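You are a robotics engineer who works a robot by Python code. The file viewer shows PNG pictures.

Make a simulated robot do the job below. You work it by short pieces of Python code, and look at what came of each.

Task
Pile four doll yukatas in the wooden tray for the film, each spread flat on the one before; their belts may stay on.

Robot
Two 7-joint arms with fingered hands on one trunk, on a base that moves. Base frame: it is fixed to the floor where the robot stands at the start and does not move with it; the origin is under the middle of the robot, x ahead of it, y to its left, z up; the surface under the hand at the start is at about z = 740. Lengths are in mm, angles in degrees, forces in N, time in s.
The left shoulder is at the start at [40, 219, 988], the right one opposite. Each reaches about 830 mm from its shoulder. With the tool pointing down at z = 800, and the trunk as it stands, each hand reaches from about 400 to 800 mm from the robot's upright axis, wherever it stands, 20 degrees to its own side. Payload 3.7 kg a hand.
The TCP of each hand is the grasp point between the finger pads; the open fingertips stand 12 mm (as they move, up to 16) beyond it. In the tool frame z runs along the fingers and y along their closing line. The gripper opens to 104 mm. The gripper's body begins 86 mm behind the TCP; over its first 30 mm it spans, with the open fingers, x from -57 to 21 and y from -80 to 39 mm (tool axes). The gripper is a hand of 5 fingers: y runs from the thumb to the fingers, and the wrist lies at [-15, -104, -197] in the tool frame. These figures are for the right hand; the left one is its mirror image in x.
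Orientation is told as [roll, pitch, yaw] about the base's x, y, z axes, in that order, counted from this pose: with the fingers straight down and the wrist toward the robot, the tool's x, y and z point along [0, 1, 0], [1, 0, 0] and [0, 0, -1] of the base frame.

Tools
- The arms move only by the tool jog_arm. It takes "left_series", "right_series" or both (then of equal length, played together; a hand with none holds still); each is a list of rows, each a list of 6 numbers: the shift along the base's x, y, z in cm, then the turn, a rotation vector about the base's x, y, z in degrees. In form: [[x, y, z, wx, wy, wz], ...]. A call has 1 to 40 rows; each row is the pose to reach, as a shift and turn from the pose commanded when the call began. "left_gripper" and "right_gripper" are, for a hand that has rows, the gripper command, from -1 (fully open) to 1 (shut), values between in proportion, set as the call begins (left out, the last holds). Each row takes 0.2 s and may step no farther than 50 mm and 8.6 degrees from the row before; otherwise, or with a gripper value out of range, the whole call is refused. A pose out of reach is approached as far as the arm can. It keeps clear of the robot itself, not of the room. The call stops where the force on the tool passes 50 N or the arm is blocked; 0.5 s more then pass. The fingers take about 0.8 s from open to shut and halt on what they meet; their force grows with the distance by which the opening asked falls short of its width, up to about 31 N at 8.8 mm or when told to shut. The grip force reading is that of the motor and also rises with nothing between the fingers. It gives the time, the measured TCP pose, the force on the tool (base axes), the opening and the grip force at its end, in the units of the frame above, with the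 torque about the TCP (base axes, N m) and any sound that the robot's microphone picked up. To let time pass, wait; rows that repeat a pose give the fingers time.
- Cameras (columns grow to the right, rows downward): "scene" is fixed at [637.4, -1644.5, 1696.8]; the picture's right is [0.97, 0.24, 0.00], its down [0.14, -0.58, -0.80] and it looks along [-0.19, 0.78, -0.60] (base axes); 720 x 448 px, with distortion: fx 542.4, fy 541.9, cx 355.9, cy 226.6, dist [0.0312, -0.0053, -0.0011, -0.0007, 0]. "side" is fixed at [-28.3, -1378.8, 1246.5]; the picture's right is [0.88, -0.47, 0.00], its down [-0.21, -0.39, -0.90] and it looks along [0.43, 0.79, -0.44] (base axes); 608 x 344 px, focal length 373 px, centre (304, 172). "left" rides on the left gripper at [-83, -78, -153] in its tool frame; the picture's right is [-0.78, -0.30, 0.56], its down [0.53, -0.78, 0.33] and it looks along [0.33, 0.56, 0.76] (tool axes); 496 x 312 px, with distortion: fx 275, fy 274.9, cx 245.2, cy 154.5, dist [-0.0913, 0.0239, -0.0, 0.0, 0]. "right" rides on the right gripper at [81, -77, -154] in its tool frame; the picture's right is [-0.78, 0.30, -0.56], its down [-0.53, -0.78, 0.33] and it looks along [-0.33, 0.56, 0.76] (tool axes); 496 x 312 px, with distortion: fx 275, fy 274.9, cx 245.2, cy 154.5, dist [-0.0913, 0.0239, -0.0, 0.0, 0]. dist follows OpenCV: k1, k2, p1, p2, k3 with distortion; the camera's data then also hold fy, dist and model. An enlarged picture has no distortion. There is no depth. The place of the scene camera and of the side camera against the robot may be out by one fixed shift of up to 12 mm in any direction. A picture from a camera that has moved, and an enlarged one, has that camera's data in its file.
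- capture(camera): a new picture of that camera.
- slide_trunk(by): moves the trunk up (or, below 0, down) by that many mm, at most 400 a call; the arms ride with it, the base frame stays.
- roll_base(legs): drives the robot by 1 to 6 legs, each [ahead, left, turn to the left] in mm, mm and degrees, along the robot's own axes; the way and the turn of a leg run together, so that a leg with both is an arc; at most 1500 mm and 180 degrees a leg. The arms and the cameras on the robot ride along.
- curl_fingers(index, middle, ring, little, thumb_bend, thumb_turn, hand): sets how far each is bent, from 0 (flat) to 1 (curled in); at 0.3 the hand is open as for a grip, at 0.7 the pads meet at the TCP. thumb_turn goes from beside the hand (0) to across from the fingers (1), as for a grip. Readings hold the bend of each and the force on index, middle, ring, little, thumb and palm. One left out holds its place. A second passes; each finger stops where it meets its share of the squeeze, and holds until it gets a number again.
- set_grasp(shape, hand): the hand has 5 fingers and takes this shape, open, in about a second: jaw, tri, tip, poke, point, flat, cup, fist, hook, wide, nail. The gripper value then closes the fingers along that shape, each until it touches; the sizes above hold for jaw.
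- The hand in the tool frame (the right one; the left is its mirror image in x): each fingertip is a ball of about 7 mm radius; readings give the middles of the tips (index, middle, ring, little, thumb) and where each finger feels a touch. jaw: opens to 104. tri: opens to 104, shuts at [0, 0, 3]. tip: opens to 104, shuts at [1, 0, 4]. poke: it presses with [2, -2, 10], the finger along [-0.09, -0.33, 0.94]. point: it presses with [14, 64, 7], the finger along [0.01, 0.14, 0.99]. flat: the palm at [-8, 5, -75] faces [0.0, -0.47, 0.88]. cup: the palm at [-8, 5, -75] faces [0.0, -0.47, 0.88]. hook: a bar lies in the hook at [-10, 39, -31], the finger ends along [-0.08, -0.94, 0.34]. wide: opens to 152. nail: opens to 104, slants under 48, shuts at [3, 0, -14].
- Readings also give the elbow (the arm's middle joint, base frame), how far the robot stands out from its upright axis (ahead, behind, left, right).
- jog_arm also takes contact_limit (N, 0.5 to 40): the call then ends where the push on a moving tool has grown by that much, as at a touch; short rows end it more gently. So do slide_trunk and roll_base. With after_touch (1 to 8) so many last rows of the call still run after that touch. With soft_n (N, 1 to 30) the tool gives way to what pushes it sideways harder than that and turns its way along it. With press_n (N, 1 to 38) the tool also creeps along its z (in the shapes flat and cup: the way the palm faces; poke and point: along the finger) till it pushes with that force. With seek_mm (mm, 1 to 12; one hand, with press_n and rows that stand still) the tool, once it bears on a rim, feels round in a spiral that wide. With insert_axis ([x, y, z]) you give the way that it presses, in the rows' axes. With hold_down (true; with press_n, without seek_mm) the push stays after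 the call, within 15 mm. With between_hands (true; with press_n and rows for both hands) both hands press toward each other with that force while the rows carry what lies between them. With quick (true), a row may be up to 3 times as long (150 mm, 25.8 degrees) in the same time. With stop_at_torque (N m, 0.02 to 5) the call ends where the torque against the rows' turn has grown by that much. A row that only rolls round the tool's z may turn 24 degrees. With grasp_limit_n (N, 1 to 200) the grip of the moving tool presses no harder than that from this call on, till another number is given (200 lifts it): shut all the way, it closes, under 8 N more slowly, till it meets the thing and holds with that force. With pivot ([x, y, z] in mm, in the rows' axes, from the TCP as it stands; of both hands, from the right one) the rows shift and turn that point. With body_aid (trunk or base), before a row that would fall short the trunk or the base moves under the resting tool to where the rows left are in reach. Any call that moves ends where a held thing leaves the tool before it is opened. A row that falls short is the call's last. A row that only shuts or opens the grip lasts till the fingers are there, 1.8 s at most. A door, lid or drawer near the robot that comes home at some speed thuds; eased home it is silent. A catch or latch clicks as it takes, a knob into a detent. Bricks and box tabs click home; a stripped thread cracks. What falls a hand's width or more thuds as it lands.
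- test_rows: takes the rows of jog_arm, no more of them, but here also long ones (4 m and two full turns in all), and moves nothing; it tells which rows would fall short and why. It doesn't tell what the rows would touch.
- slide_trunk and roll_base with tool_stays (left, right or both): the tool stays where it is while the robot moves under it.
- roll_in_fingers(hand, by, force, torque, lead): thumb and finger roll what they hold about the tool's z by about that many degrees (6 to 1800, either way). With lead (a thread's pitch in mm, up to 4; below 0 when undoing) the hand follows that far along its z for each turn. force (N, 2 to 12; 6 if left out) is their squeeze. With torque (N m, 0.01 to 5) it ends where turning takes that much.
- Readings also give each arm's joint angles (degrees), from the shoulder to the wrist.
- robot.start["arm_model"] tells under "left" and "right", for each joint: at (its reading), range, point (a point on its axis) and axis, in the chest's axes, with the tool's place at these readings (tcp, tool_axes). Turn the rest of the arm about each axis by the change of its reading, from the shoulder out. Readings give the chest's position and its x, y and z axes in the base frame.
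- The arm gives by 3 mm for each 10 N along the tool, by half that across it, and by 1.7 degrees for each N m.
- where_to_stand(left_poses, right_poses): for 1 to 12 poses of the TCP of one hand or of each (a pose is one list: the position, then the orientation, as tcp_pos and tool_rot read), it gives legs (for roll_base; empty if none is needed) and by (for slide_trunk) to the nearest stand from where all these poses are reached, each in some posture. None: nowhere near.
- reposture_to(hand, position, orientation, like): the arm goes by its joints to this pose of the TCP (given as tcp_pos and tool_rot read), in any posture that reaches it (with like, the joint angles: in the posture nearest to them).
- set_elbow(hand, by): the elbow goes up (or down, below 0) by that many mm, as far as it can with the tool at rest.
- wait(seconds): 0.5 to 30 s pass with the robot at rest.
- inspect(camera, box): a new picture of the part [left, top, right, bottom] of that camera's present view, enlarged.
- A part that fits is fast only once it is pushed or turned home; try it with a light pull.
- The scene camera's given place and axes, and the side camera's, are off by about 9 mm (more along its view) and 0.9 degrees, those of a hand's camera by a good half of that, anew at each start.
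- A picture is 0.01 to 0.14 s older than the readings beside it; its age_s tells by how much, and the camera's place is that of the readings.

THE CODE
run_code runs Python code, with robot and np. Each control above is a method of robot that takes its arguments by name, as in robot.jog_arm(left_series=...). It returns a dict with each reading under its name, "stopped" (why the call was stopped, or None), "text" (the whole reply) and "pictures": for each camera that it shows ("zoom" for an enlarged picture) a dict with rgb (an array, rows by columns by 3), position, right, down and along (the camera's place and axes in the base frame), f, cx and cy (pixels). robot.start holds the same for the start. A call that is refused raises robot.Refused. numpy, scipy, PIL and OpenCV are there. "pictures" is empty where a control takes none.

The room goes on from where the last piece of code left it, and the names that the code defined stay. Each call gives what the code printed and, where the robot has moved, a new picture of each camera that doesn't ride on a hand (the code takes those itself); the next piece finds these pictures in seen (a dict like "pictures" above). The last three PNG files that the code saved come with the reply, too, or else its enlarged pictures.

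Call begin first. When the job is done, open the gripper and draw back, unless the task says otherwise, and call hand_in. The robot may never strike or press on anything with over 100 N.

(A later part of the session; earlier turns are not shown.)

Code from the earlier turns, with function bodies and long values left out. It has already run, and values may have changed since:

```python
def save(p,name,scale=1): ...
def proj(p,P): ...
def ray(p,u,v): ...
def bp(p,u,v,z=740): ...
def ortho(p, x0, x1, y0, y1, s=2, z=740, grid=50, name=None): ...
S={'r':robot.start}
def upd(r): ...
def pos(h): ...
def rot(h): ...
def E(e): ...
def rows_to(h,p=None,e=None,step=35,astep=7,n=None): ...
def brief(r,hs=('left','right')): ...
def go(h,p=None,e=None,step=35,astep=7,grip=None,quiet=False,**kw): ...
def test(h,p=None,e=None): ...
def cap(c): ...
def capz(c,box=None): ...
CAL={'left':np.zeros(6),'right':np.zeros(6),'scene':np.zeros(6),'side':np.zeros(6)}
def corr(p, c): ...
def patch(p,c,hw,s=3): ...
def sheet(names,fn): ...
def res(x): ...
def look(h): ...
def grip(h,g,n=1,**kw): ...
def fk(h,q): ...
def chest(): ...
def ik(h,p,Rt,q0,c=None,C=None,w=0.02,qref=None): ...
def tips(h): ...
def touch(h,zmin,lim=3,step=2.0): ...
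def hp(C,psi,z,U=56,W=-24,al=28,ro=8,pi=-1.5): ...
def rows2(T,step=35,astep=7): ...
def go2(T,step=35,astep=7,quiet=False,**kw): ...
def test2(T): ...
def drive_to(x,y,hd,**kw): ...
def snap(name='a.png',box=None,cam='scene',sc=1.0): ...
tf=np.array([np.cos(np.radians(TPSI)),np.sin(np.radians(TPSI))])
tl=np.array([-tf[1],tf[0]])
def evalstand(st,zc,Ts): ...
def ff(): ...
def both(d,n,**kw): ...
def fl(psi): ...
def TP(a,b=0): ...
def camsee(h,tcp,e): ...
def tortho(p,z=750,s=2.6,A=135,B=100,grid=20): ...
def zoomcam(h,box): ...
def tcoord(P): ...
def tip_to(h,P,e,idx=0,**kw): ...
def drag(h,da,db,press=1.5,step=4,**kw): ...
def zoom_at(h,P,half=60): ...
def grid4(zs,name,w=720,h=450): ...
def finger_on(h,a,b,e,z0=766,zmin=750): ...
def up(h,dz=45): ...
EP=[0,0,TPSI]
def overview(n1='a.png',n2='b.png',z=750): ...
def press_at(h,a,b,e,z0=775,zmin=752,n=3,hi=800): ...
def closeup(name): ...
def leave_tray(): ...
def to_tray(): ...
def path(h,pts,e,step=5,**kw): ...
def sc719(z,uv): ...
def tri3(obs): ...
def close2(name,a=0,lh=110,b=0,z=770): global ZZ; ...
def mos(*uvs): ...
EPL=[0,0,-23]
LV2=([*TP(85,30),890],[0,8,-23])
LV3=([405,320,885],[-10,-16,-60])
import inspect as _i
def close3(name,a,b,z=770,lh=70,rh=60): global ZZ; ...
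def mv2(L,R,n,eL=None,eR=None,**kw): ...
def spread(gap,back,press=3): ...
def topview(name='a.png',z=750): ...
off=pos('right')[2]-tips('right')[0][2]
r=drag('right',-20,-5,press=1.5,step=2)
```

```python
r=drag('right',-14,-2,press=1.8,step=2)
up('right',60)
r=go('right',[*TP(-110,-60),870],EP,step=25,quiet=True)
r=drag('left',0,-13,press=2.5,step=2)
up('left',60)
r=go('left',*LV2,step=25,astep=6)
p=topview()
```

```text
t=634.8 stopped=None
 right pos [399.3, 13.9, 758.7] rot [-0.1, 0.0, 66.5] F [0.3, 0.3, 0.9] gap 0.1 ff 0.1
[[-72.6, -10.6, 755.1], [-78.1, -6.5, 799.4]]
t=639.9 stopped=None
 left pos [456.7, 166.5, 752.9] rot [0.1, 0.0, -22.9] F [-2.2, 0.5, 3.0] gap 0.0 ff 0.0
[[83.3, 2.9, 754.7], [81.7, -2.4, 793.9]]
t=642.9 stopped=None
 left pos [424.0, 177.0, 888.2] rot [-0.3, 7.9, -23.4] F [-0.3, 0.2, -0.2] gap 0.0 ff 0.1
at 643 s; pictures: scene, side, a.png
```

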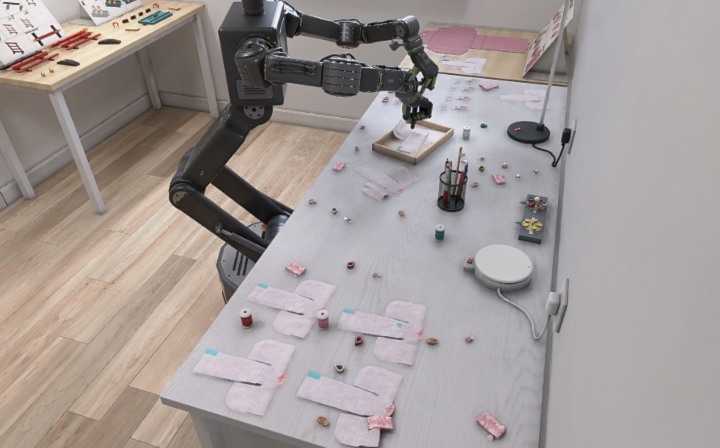

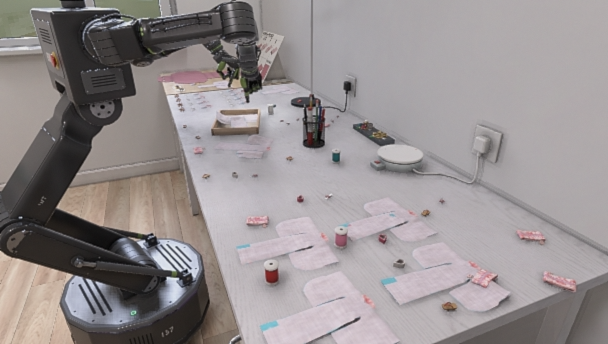

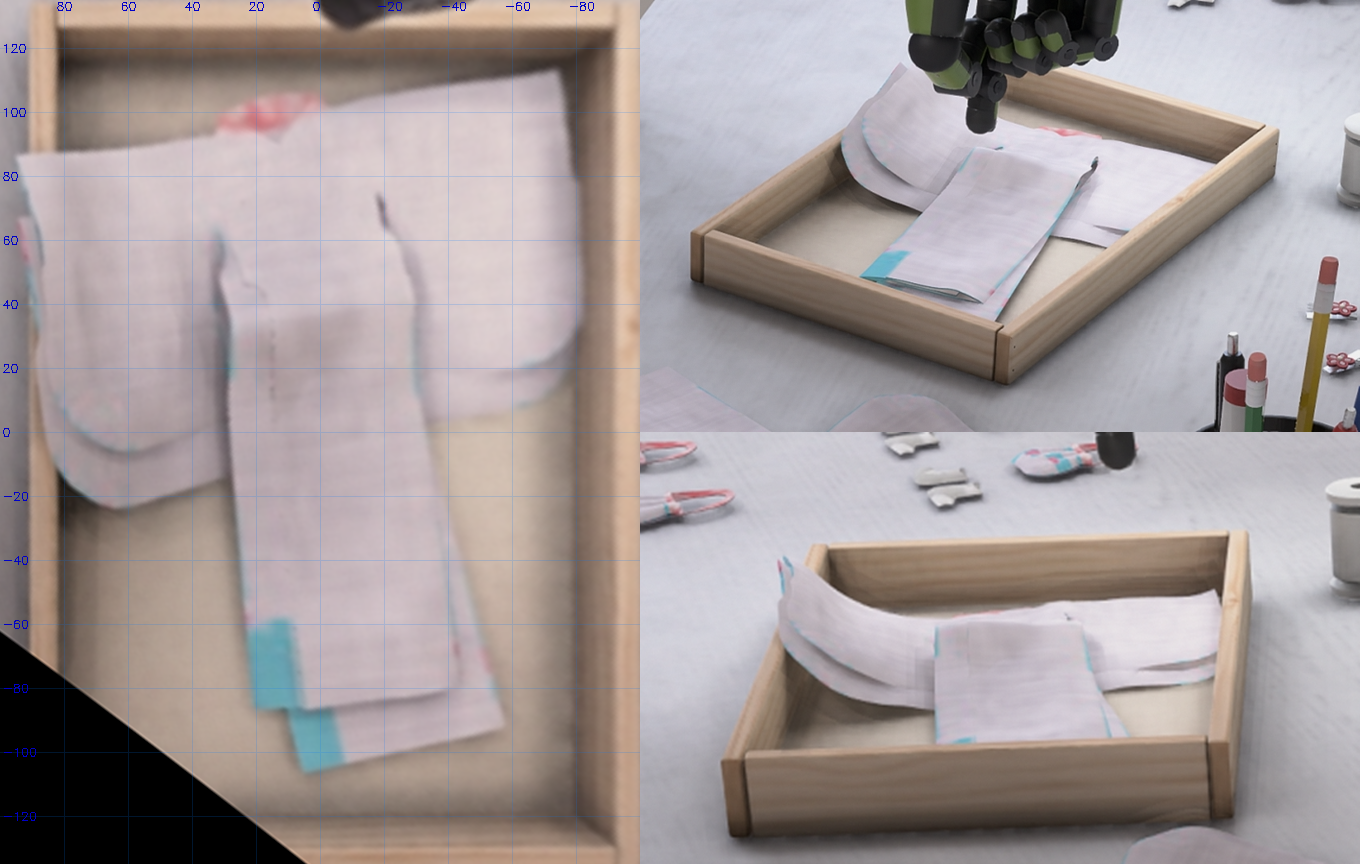

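```python
finger_on('left',74,10,EPL,z0=766,zmin=750)
finger_on('right',-58,-12,EP,z0=766,zmin=750)
def drag2(dl,dr,press=2,step=2):
    L=dl[0]*tf+dl[1]*tl; R=dr[0]*tf+dr[1]*tl; n=int(np.ceil(max(np.linalg.norm(L),np.linalg.norm(R))/step))
    mk=lambda d:[[0]*6]*3+[[float(d[0]*i/n/10),float(d[1]*i/n/10),0,0,0,0] for i in range(1,n+1)]
    r=upd(robot.jog_arm(left_series=mk(L),right_series=mk(R),press_n=press)); brief(r); print(tcoord(tips('left'))[0],tcoord(tips('right'))[0]); return r
r=drag2((0,-10),(-2,14))
close3('a.png',30,0,760,220,200)
```

```text
t=648.7 stopped=stopped in row 12 (left hand): the force on the tool changed by as much as was asked; the commanded pose now lies on the row's line, as far along as the tool got
 left pos [438.3, 163.3, 758.8] rot [0.2, 0.0, -23.2] F [0.5, -0.2, 0.6] gap 0.0 ff 0.1
[0.1, 0.0, 0.0, 0.1, 0.0, 0.0] [[437.4, 161.5, 756.0], [433.0, 158.9, 799.8]]
on [ 75.6  10.3 756. ]
t=655.0 stopped=stopped in row 15 (right hand): the force on the tool changed by as much as was asked; the commanded pose now lies on the row's line, as far along as the tool got
 right pos [409.9, 28.4, 758.0] rot [0.4, -0.3, 67.0] F [0.1, 0.1, 1.3] gap 0.1 ff 0.0
[0.0, 0.0, 0.0, 0.0, 0.0, 0.0] [[408.0, 30.1, 754.5], [402.9, 27.8, 798.7]]
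on [-56.7 -14.6 754.5]
t=657.7 stopped=None
 left pos [445.3, 160.2, 757.2] rot [0.1, -0.1, -23.2] F [-0.8, 1.0, 2.6] gap 0.0 ff 0.1
 right pos [395.1, 31.1, 755.9] rot [0.3, -0.3, 67.0] F [0.7, 0.3, 1.7] gap 0.1 ff 0.0
[ 75.4   2.9 754.2] [-60.9  -1.1 753.1]
at 658 s; pictures: scene, side, a.png
```

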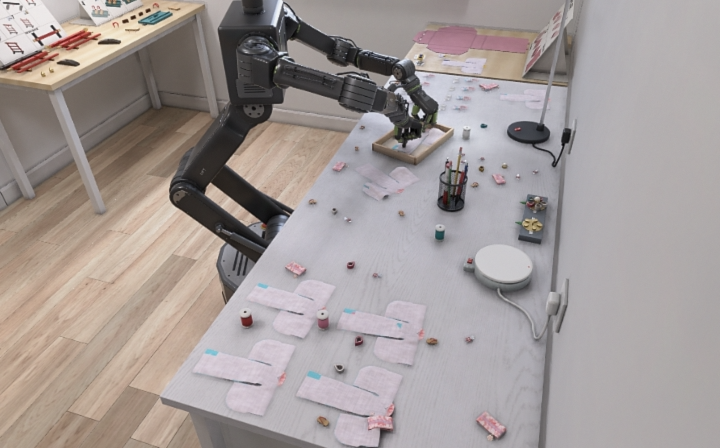

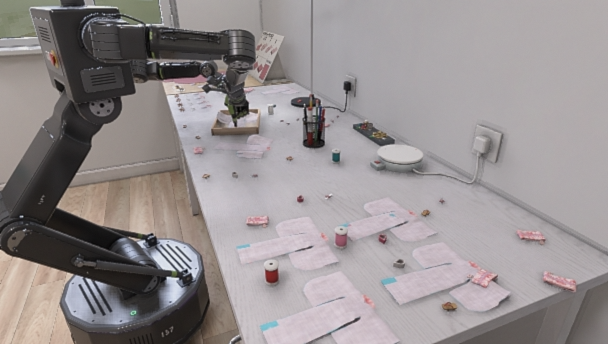

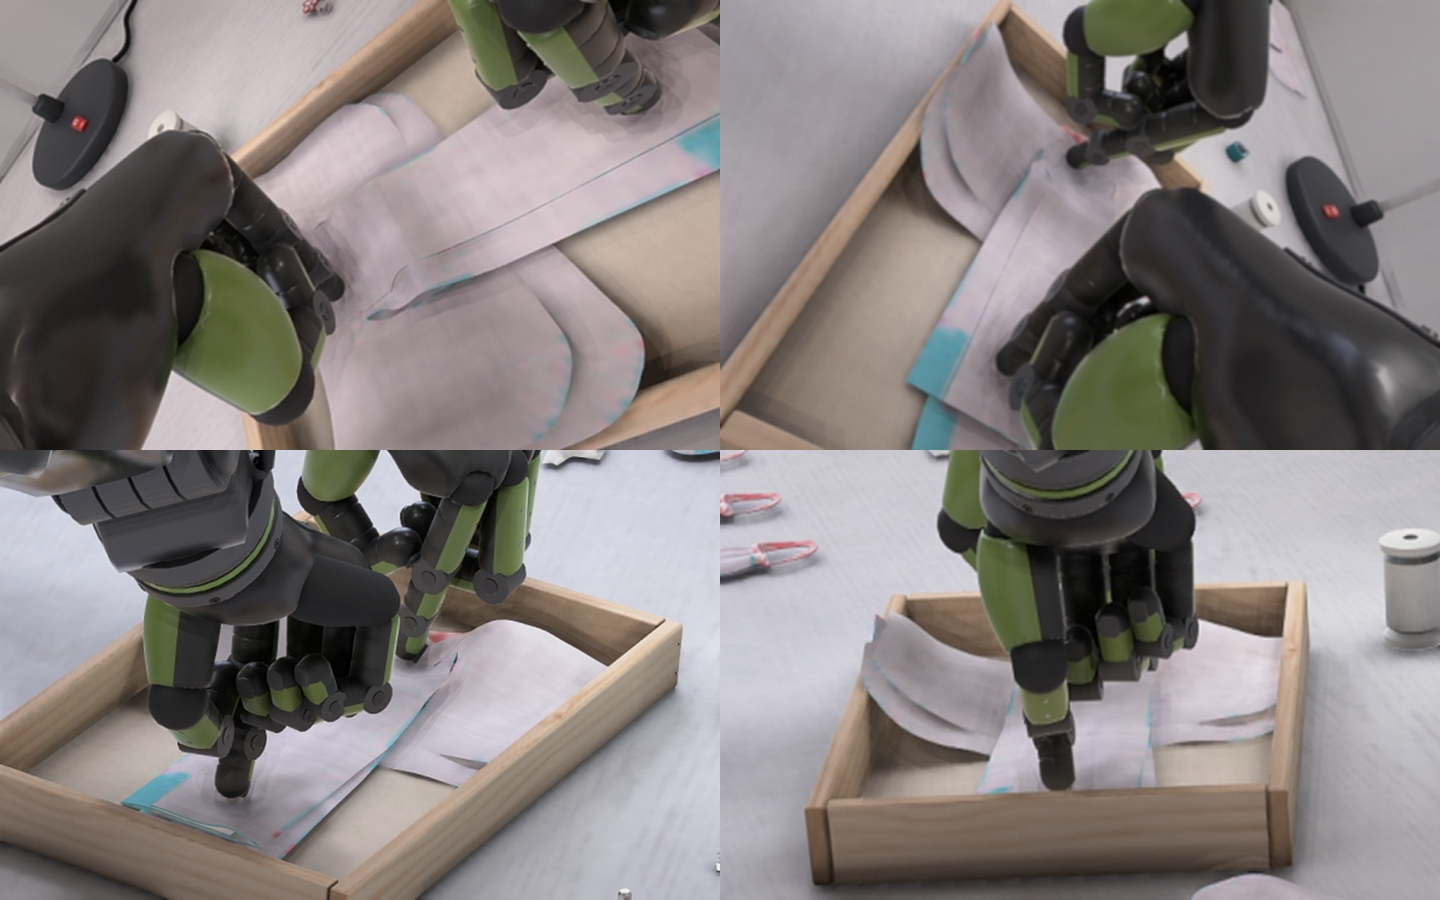

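```python
def lookover(name='a.png'):
    for h in ('right','left'):
        if tips(h)[0][2]<800: up(h,812-tips(h)[0][2])
    go('right',[*TP(-120,-70),880],EP,step=25,quiet=True)
    go('left',*LV2,step=25,astep=6,quiet=True)
    return topview(name)
p=lookover()
```

```text
at 664 s; pictures: scene, side, a.png
```

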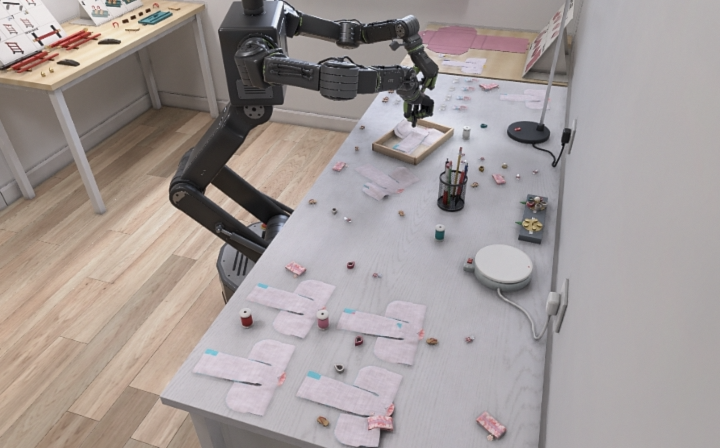

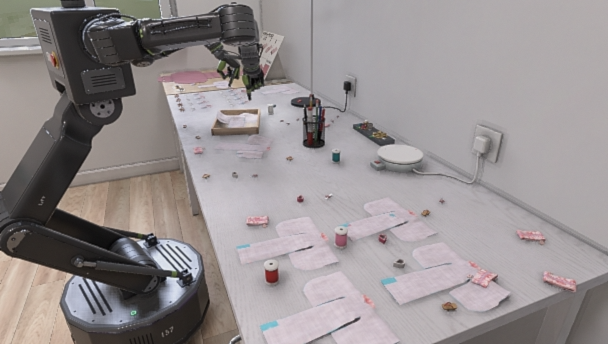

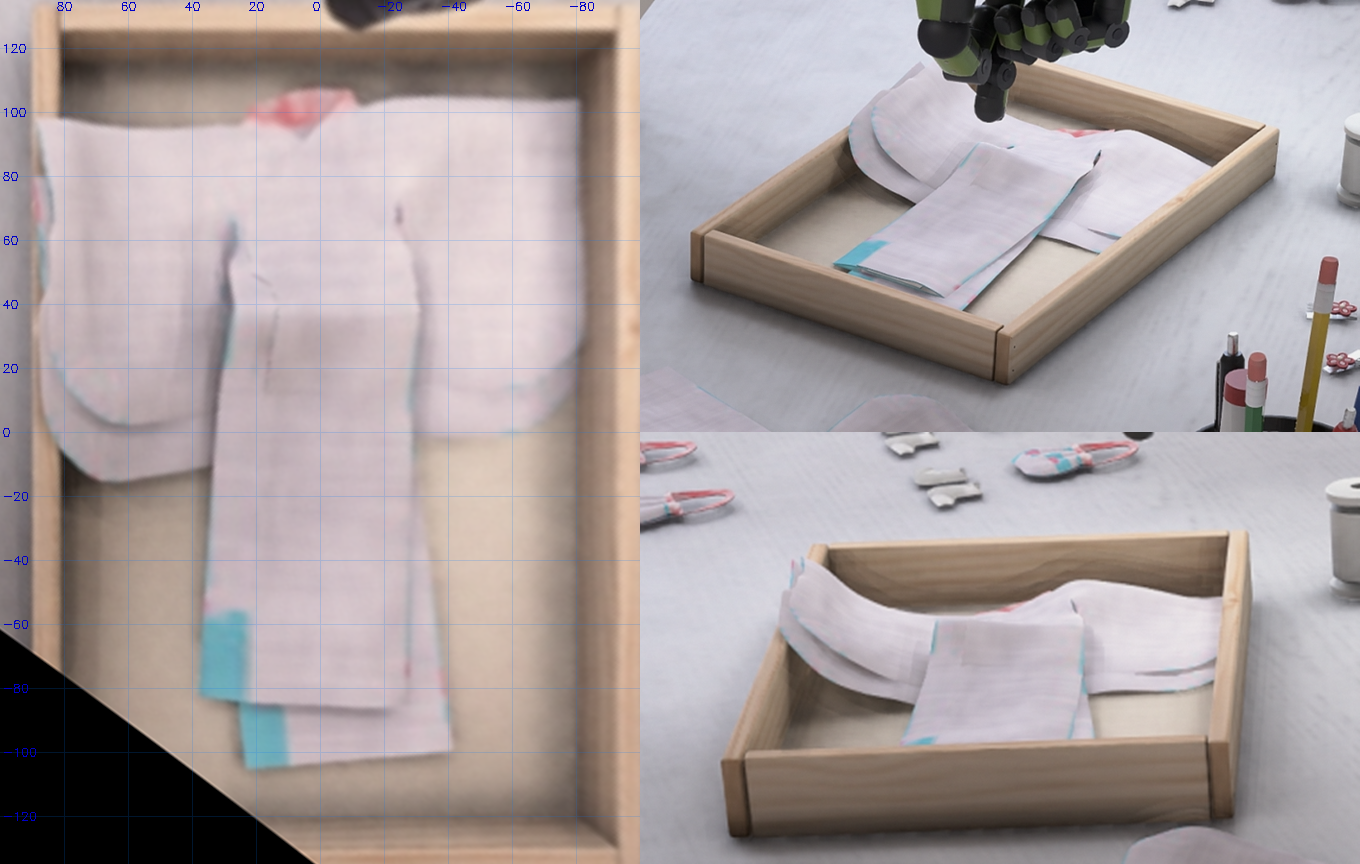

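```python
go('left',*LV3,step=25,astep=6,quiet=True)
press_at('right',84,-58,EP,z0=770,zmin=750,n=2.5)
close3('b.png',60,-20,760,110,200)
press_at('right',84,-32,EP,z0=772,zmin=750,n=2.5,hi=785)
press_at('right',38,-12,EP,z0=770,zmin=750,n=3,hi=785)
press_at('right',38,14,EP,z0=770,zmin=750,n=3,hi=785)
p=lookover()
```

```text
t=673.8 stopped=stopped in row 12 (right hand): the force on the tool changed by as much as was asked; the commanded pose now lies on the row's line, as far along as the tool got
 right pos [506.0, 143.1, 755.8] rot [0.0, 0.1, 66.6] F [0.7, 0.2, 0.5] gap 0.1 ff 0.0
[0.1, 0.0, 0.1, 0.1, 0.1, 0.1] [[503.3, 143.1, 753.7], [498.8, 142.9, 796.5]]
pressed [ 84.7 -57.4 753.7]
t=679.3 stopped=stopped in row 12 (right hand): the force on the tool changed by as much as was asked; the commanded pose now lies on the row's line, as far along as the tool got
 right pos [484.3, 151.5, 756.2] rot [0.3, -0.2, 67.0] F [0.2, 0.4, 1.8] gap 0.1 ff 0.1
[0.0, 0.0, 0.0, 0.0, 0.0, 0.0] [[481.3, 151.9, 753.6], [477.2, 151.0, 796.9]]
pressed [ 84.1 -33.8 753.6]
t=685.1 stopped=stopped in row 11 (right hand): the force on the tool changed by as much as was asked; the commanded pose now lies on the row's line, as far along as the tool got
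 right pos [445.1, 118.6, 756.9] rot [-0.1, 0.4, 67.0] F [-0.3, 0.2, 2.6] gap 0.1 ff 0.1
[0.0, 0.0, 0.0, 0.0, 0.0, 0.0] [[443.5, 118.7, 754.3], [438.0, 118.6, 797.6]]
pressed [ 38.7 -12.2 754.3]
t=690.7 stopped=stopped in row 10 (right hand): the force on the tool changed by as much as was asked; the commanded pose now lies on the row's line, as far along as the tool got
 right pos [420.1, 127.9, 757.9] rot [0.3, 0.2, 66.9] F [-1.4, -0.4, 1.0] gap 0.1 ff 0.1
[0.0, 0.0, 0.0, 0.0, 0.0, 0.1] [[418.1, 128.3, 754.7], [413.2, 127.6, 798.6]]
pressed [ 37.5  15.  754.7]
at 698 s; pictures: scene, side, b.png, a.png
```

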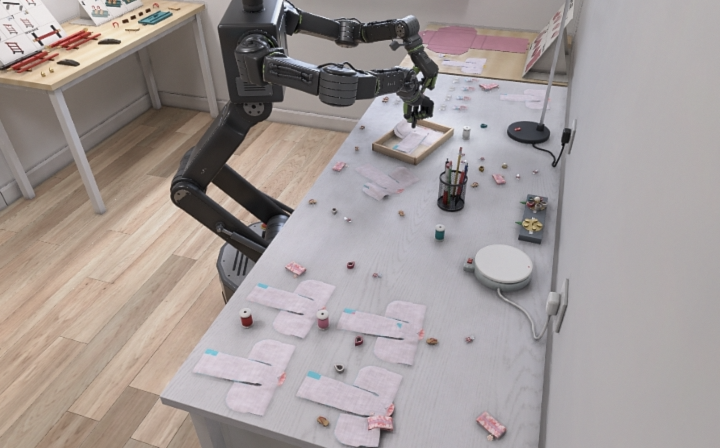

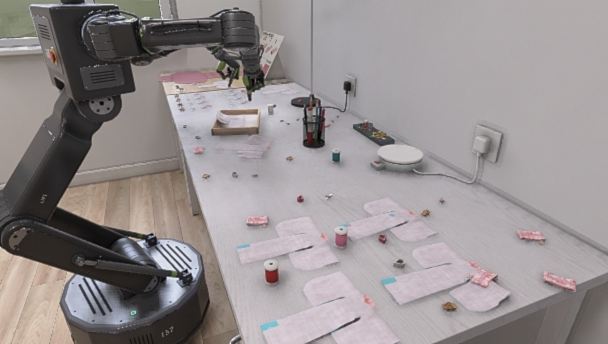

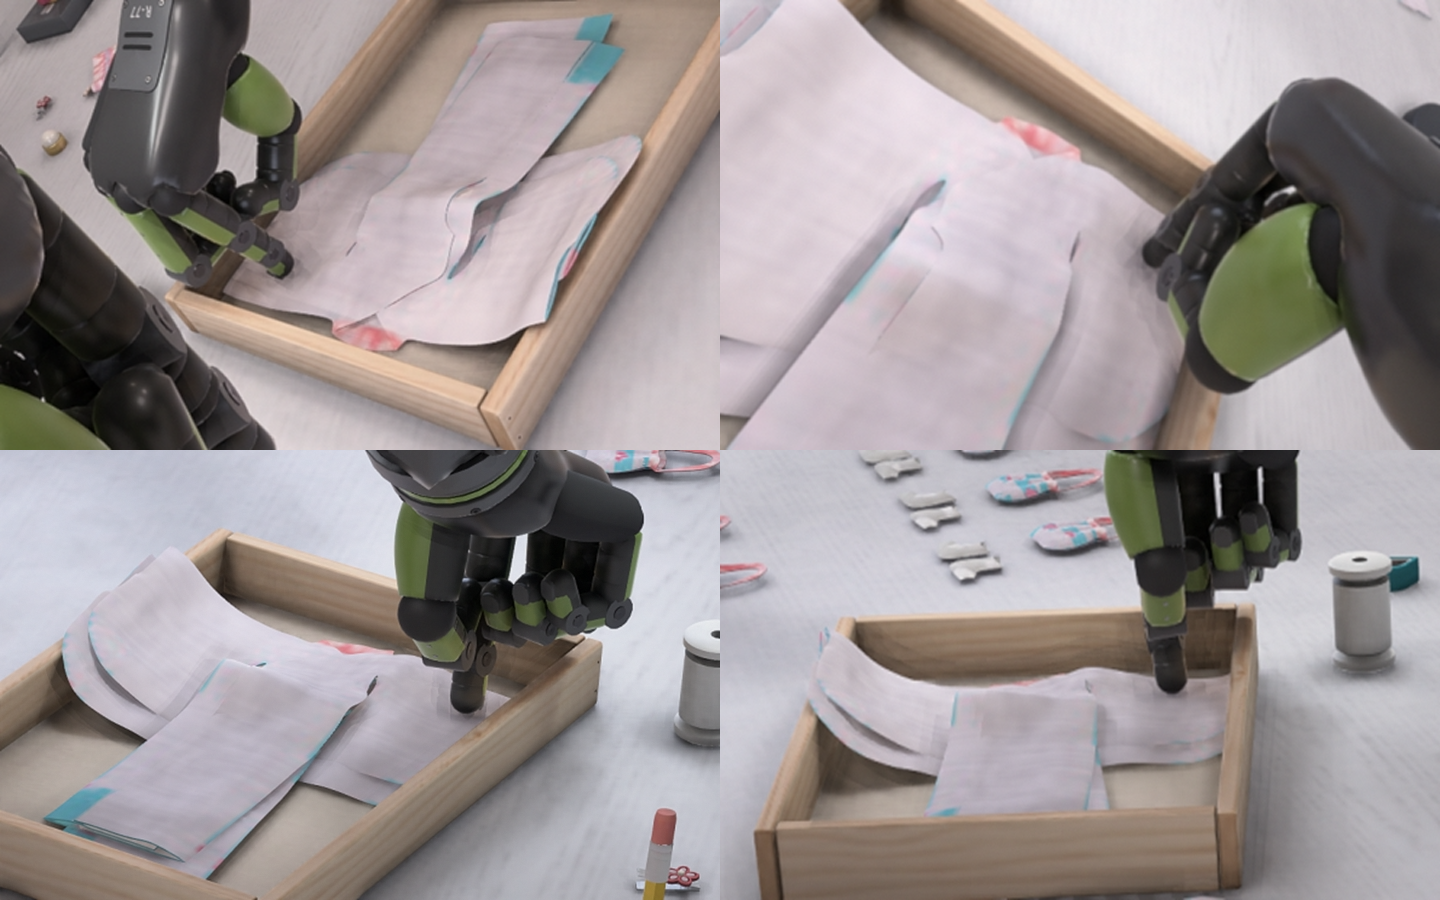

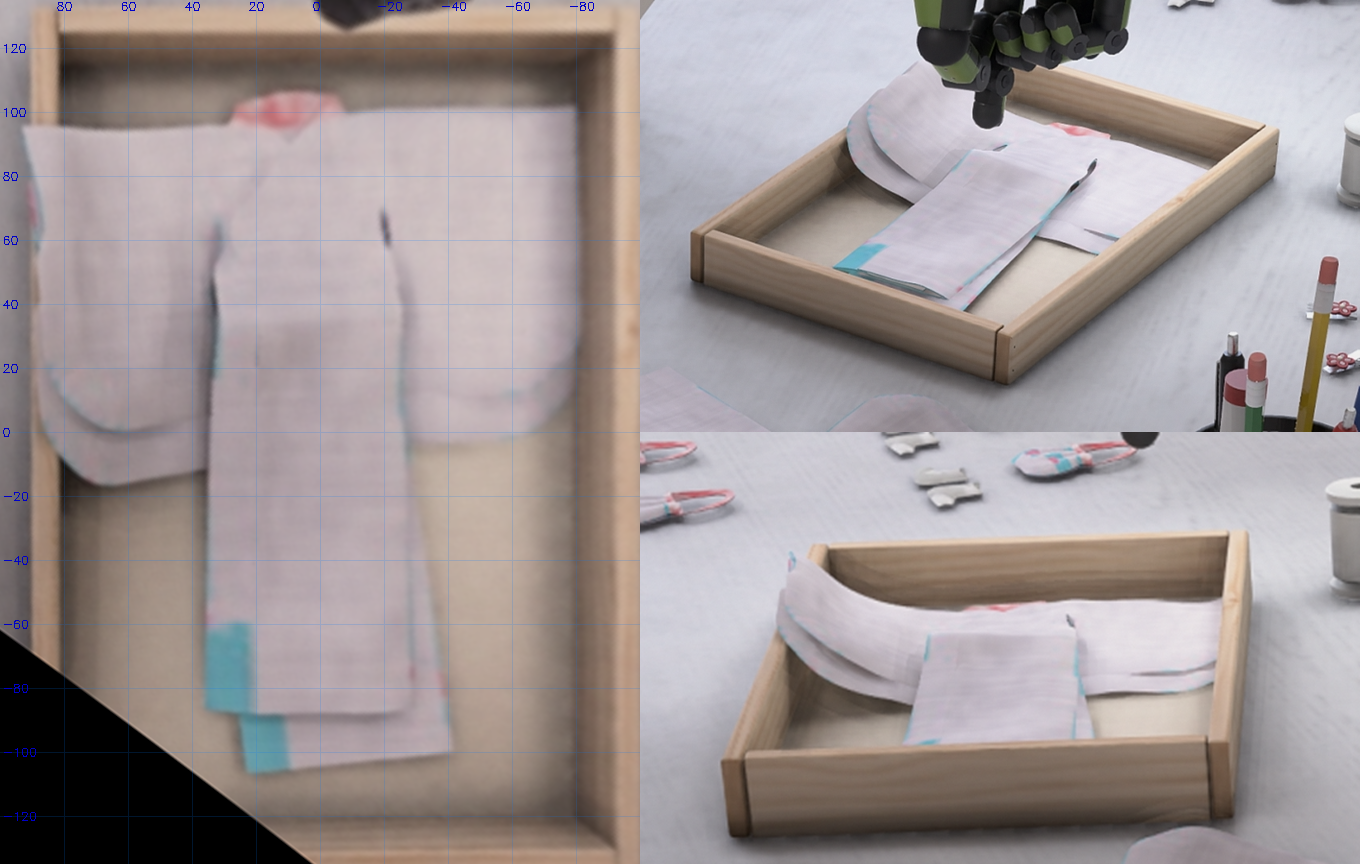

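```python
go('left',*LV3,step=25,astep=6,quiet=True)
press_at('right',72,52,EP,z0=770,zmin=750,n=2.5,hi=805)
r=drag('right',0,16,press=0.0+1,step=2) if False else None
close3('b.png',60,40,760,110,200)
press_at('right',72,68,EP,z0=780,zmin=750,n=2.5,hi=795)
close3('c.png',60,40,760,110,200)
```

```text
t=706.8 stopped=stopped in row 11 (right hand): the force on the tool changed by as much as was asked; the commanded pose now lies on the row's line, as far along as the tool got
 right pos [402.9, 173.7, 756.9] rot [0.1, 0.1, 66.6] F [-0.7, -0.2, 0.7] gap 0.1 ff 0.1
[0.0, 0.0, 0.0, 0.0, 0.1, 0.1] [[401.3, 174.3, 753.8], [395.8, 173.5, 797.6]]
pressed [ 73.   48.6 753.8]
t=713.8 stopped=stopped in row 18 (right hand): the force on the tool changed by as much as was asked; the commanded pose now lies on the row's line, as far along as the tool got
 right pos [385.3, 179.6, 755.8] rot [0.2, -0.2, 66.5] F [-0.1, 0.2, 0.5] gap 0.1 ff 0.1
[0.0, 0.0, 0.0, 0.1, 0.0, 0.0] [[382.7, 179.6, 753.1], [378.2, 179.2, 796.5]]
pressed [ 70.5  67.8 753.1]
at 714 s; pictures: scene, side, b.png, c.png
```

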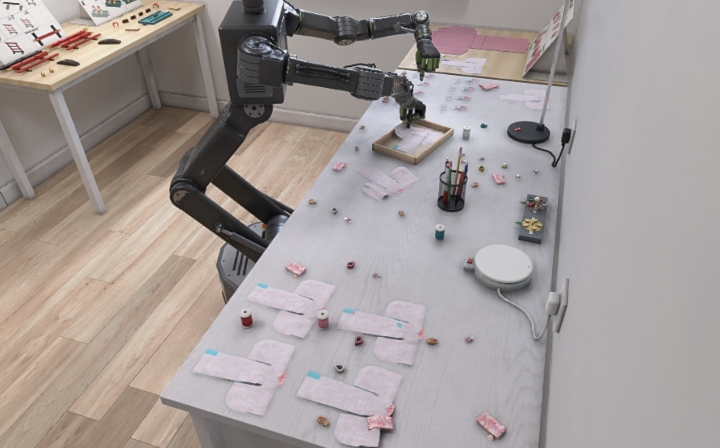

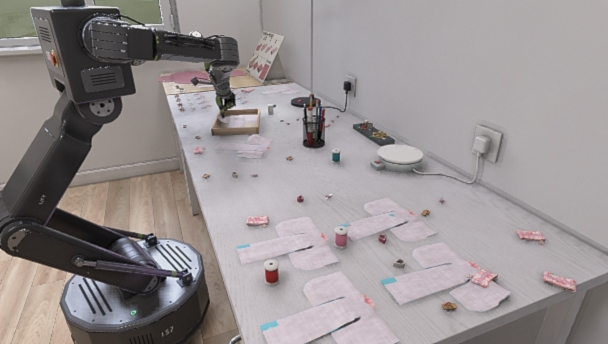

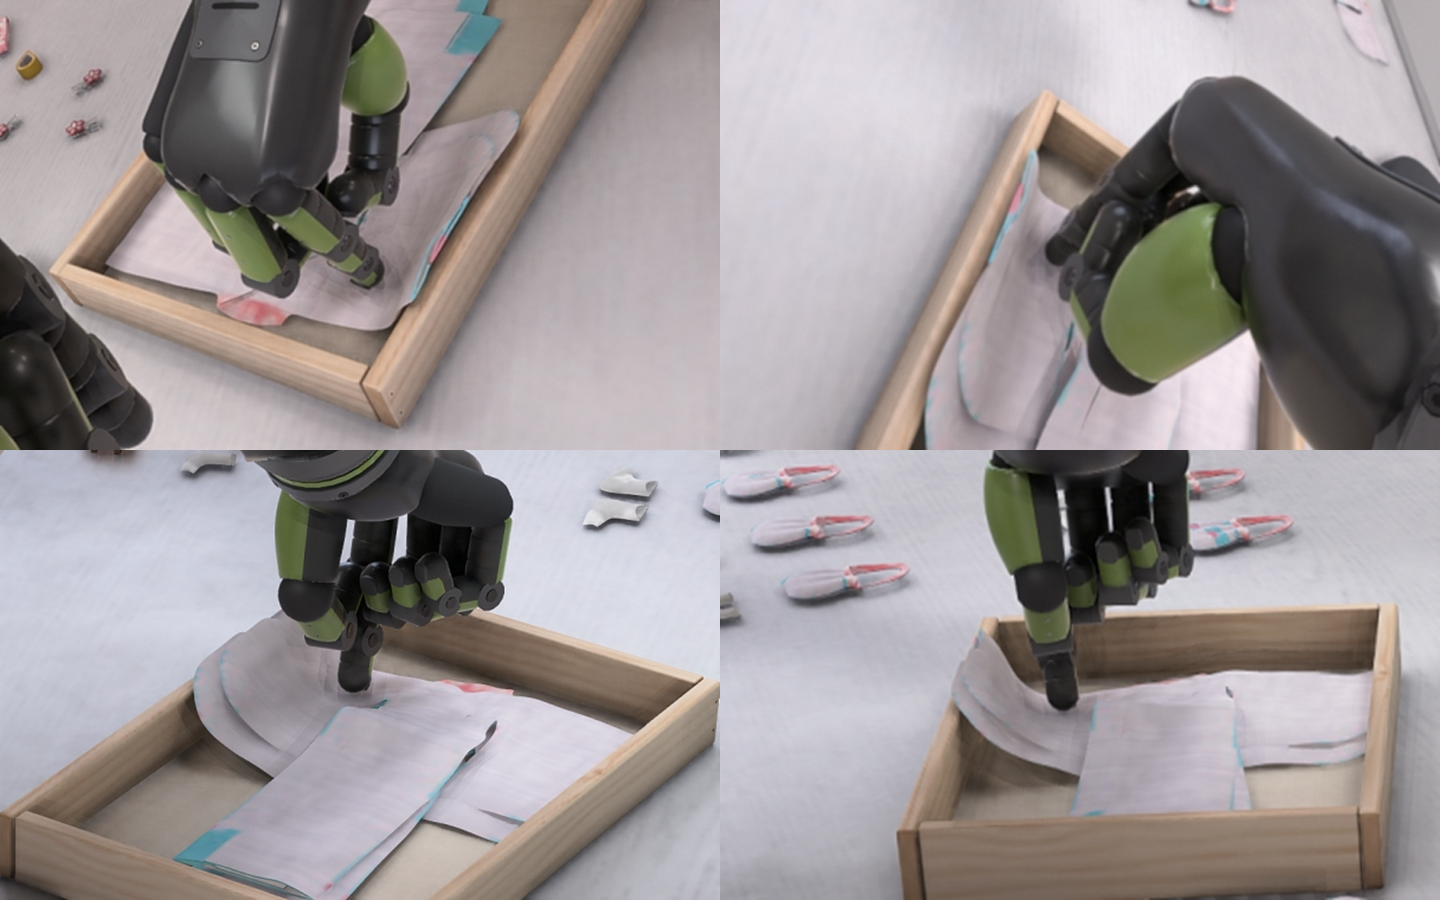

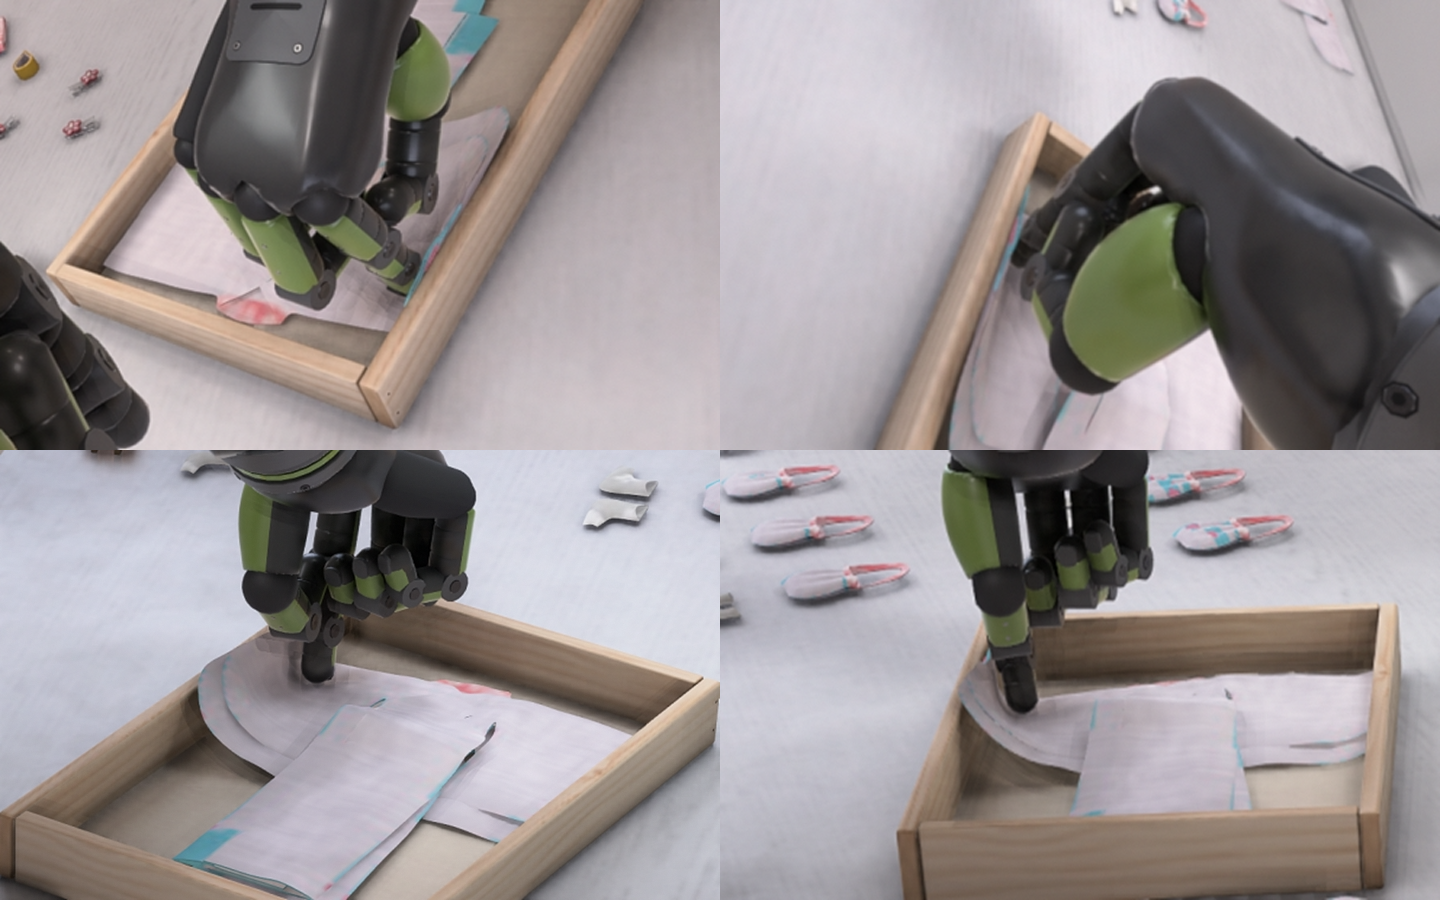

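```python
press_at('right',28,67,EP,z0=775,zmin=750,n=2.5,hi=795)
p=lookover()
```

```text
t=720.5 stopped=stopped in row 14 (right hand): the force on the tool changed by as much as was asked; the commanded pose now lies on the row's line, as far along as the tool got
 right pos [367.9, 138.5, 757.5] rot [-0.1, 0.4, 66.6] F [0.4, 0.5, 1.1] gap 0.1 ff 0.1
[0.0, 0.0, 0.1, 0.1, 0.1, 0.0] [[366.4, 140.0, 754.4], [360.8, 138.5, 798.2]]
pressed [ 27.7  67.1 754.4]
at 727 s; pictures: scene, side, a.png
```

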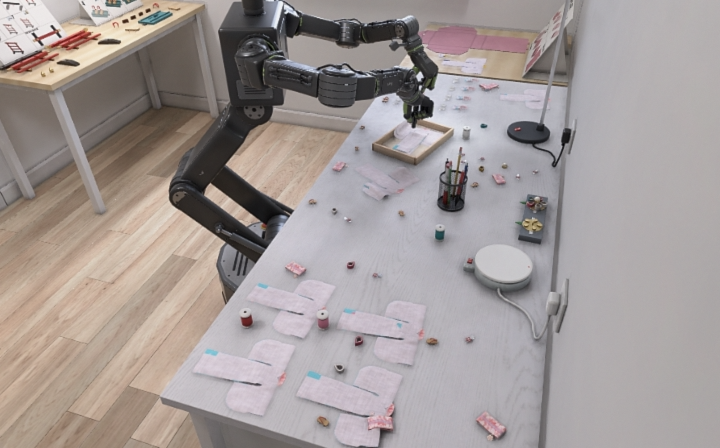

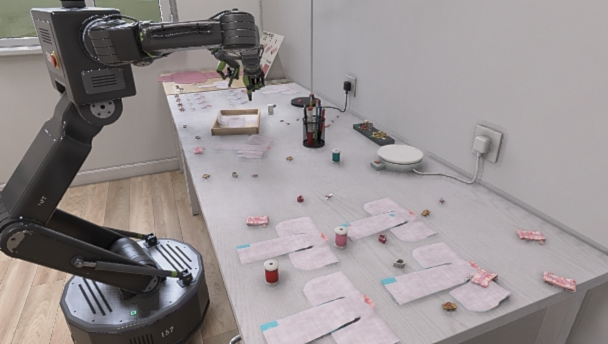

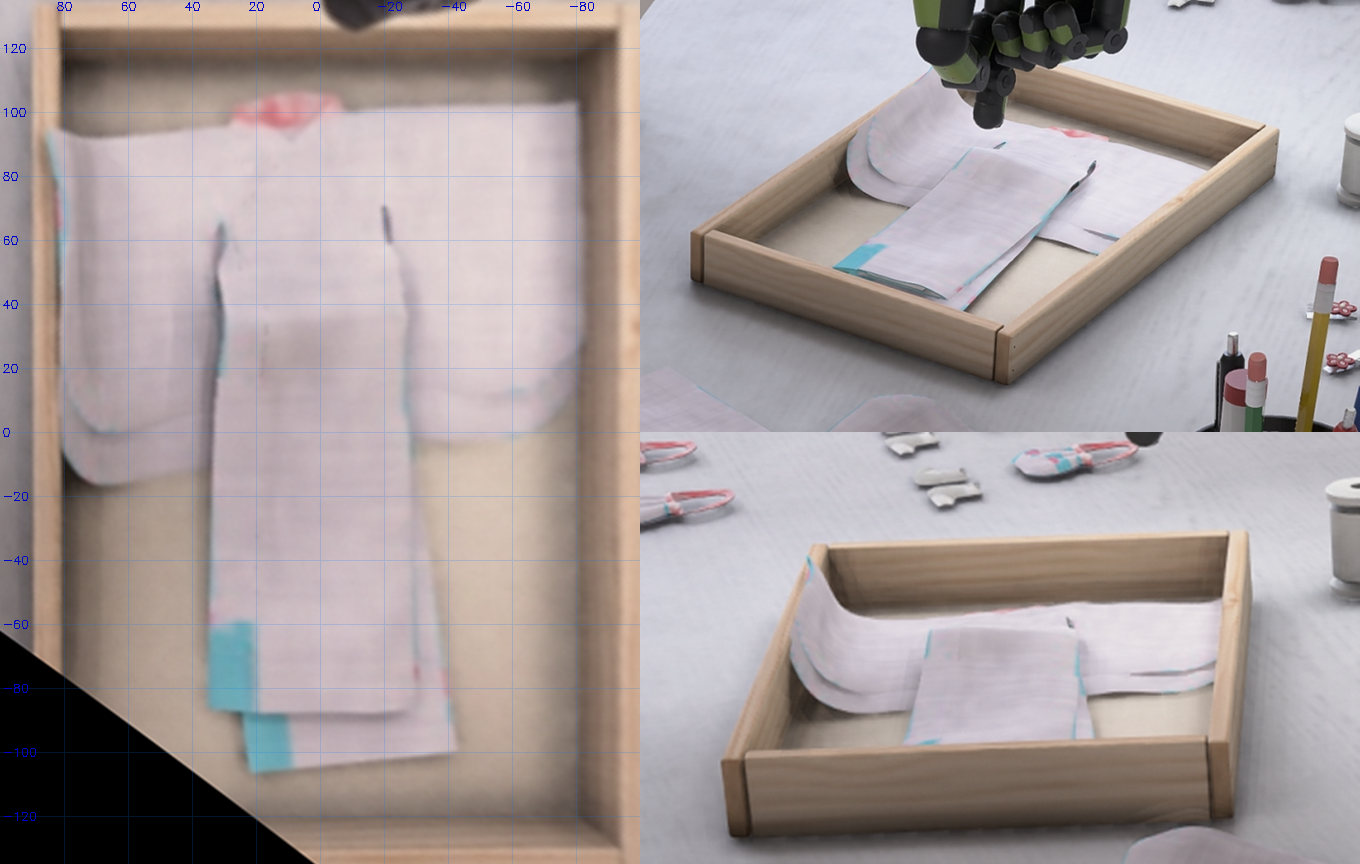

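```python
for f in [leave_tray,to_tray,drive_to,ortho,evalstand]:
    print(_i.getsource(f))
z=robot.inspect(camera='scene',box=[180,255,480,445])['pictures']['zoom']
ps=corr(cap('scene'),CAL['scene'])
ortho(corr(z,CAL['scene']),100,680,-1130,-600,2.0,742,'a.png')
```

```text
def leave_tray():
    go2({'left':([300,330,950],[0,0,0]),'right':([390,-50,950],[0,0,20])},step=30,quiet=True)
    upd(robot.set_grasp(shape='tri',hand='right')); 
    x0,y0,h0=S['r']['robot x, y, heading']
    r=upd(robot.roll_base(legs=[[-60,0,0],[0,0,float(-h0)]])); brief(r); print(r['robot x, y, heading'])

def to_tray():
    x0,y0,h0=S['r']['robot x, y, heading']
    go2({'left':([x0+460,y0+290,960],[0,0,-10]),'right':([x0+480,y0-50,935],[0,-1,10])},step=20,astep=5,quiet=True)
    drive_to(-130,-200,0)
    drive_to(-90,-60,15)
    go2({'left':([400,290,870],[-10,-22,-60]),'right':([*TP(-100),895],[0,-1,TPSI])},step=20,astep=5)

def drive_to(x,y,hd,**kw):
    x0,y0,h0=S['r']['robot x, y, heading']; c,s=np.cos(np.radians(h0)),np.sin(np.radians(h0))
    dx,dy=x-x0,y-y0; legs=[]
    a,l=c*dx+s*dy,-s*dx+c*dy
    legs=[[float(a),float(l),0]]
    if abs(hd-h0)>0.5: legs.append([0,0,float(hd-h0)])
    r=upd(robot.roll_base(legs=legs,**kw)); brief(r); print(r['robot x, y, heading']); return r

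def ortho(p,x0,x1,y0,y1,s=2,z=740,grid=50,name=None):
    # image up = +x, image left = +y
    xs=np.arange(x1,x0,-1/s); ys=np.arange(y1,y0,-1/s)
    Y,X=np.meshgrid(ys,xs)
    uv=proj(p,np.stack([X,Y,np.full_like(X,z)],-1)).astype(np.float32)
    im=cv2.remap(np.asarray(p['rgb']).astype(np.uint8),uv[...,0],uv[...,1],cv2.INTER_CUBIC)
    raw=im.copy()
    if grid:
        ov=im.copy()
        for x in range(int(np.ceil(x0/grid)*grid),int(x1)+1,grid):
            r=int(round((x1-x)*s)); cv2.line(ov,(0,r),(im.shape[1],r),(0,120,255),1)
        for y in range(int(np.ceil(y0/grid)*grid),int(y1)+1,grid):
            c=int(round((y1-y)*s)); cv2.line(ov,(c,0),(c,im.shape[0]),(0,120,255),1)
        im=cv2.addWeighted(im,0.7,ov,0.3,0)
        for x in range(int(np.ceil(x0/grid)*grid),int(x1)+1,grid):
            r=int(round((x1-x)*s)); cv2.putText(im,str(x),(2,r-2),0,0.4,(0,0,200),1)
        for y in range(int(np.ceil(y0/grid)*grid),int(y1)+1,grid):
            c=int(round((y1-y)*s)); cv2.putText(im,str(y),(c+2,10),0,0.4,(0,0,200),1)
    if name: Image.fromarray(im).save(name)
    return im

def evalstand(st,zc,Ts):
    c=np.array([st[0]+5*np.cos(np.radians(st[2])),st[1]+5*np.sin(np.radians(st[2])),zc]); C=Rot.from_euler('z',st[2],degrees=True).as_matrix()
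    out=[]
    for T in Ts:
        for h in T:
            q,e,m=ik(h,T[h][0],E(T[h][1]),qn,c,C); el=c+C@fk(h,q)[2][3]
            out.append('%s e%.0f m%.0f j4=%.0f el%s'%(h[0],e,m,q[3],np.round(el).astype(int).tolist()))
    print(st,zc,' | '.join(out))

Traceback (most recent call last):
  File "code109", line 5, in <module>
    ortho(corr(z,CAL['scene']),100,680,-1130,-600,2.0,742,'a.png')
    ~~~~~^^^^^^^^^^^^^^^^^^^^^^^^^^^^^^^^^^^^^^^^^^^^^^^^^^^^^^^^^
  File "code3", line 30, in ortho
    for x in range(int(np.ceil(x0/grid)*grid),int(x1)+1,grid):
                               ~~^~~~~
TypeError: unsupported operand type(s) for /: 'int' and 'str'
at 727 s; pictures: 1073_zoom.png
```

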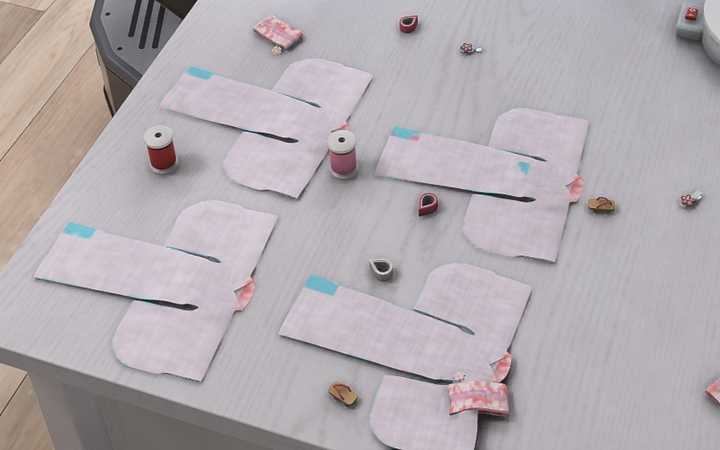

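```python
_=ortho(corr(z,CAL['scene']),100,680,-1130,-580,s=1.9,z=742,name='a.png')
print(S['r']['stands out'],S['r']['robot x, y, heading'],S['r']['chest position'],S['r']['trunk travel left (down, up)'])
```

```text
[623.0, 365.0, 433.0, 511.0] [-89.8, -61.2, 15.0] [-87.3, -61.0, 1125.8] [-364.0, 108.0]
at 727 s; pictures: a.png
```

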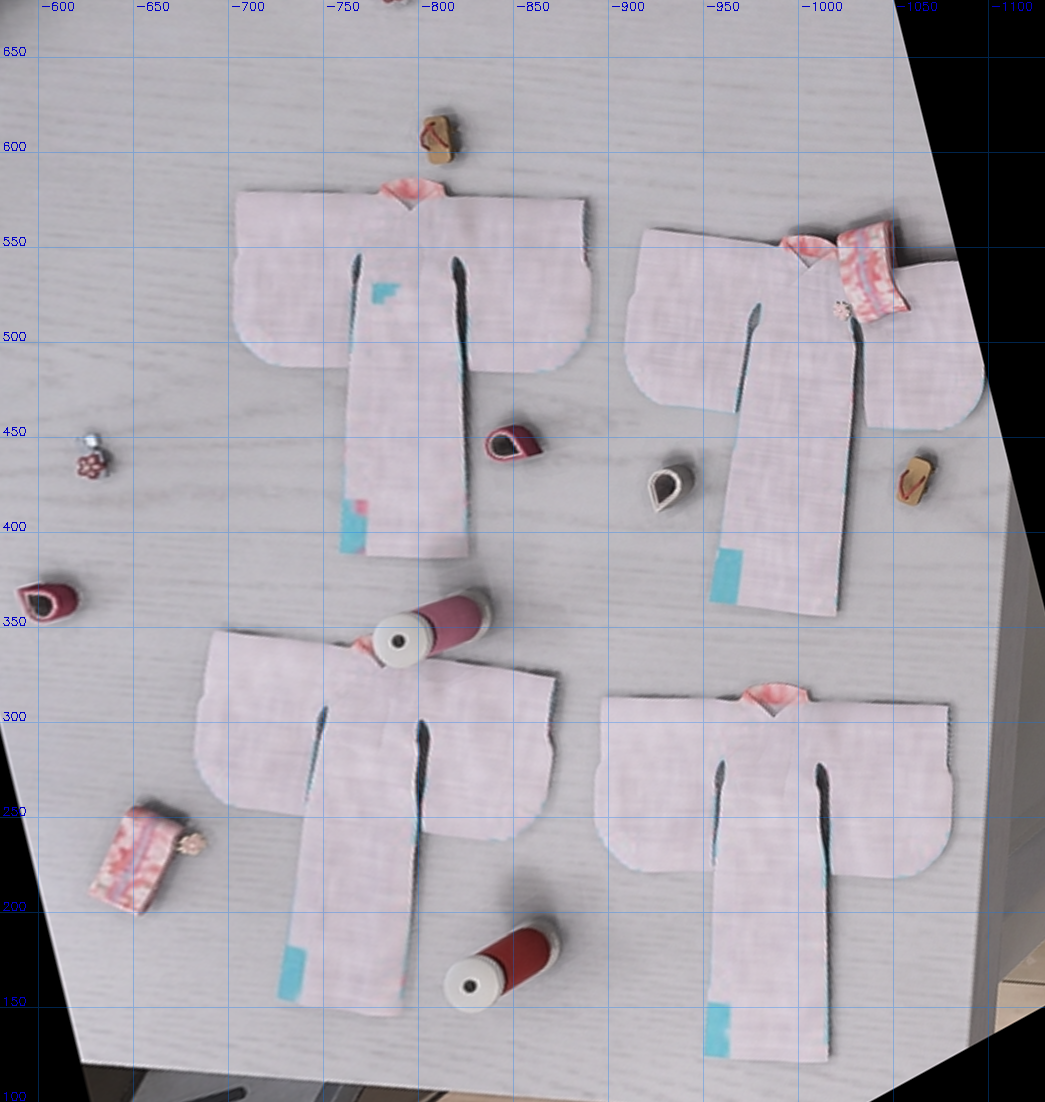

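```python
leave_tray()
drive_to(-230,-200,0)
drive_to(-230,-630,0)
print(pos('right'),pos('left'),S['r']['right_elbow'],S['r']['stands out'])
print(test('right',[252,-987,757],[0,-1,0])[:300])
```

```text
t=732.3 stopped=None
 left pos [329.0, 201.0, 952.1] rot [-0.2, 0.3, -15.1] F [-0.8, -0.3, 0.4] gap 0.0 ff 0.1
 right pos [317.2, -186.3, 949.3] rot [0.2, -0.4, 4.8] F [-0.4, 0.6, 0.1] gap 95.1 ff 0.1
[-148.2, -74.4, -0.0]
t=734.4 stopped=None
 left pos [249.2, 72.2, 951.9] rot [-0.1, 0.2, -15.3] F [0.1, 0.7, 0.5] gap 0.0 ff 0.1
 right pos [236.0, -315.2, 949.9] rot [0.0, -0.4, 4.6] F [-0.9, 0.3, -1.0] gap 95.1 ff 0.1
[-228.4, -202.7, -0.1]
t=737.4 stopped=None
 left pos [246.3, -346.7, 951.2] rot [-0.4, 0.2, -15.0] F [-0.1, -0.8, -0.4] gap 0.0 ff 0.1
 right pos [235.3, -732.6, 949.4] rot [0.1, -0.2, 4.7] F [1.0, 0.2, 1.5] gap 95.1 ff 0.1
[-233.2, -624.7, -0.2]
[ 235.3 -732.6  949.4] [ 246.3 -346.7  951.2] [48.0, -1037.9, 1194.4] [545.0, 366.0, 578.0, 480.0]
every row is in reach
right fingertips at the last pose, as now bent (base frame): [[309.0, -981.0, 755.0], [310.0, -999.0, 755.0], [243.0, -1015.0, 813.0], [241.0, -1026.0, 819.0], [191.0, -990.0, 755.0]]
at 738 s; pictures: scene, side
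```

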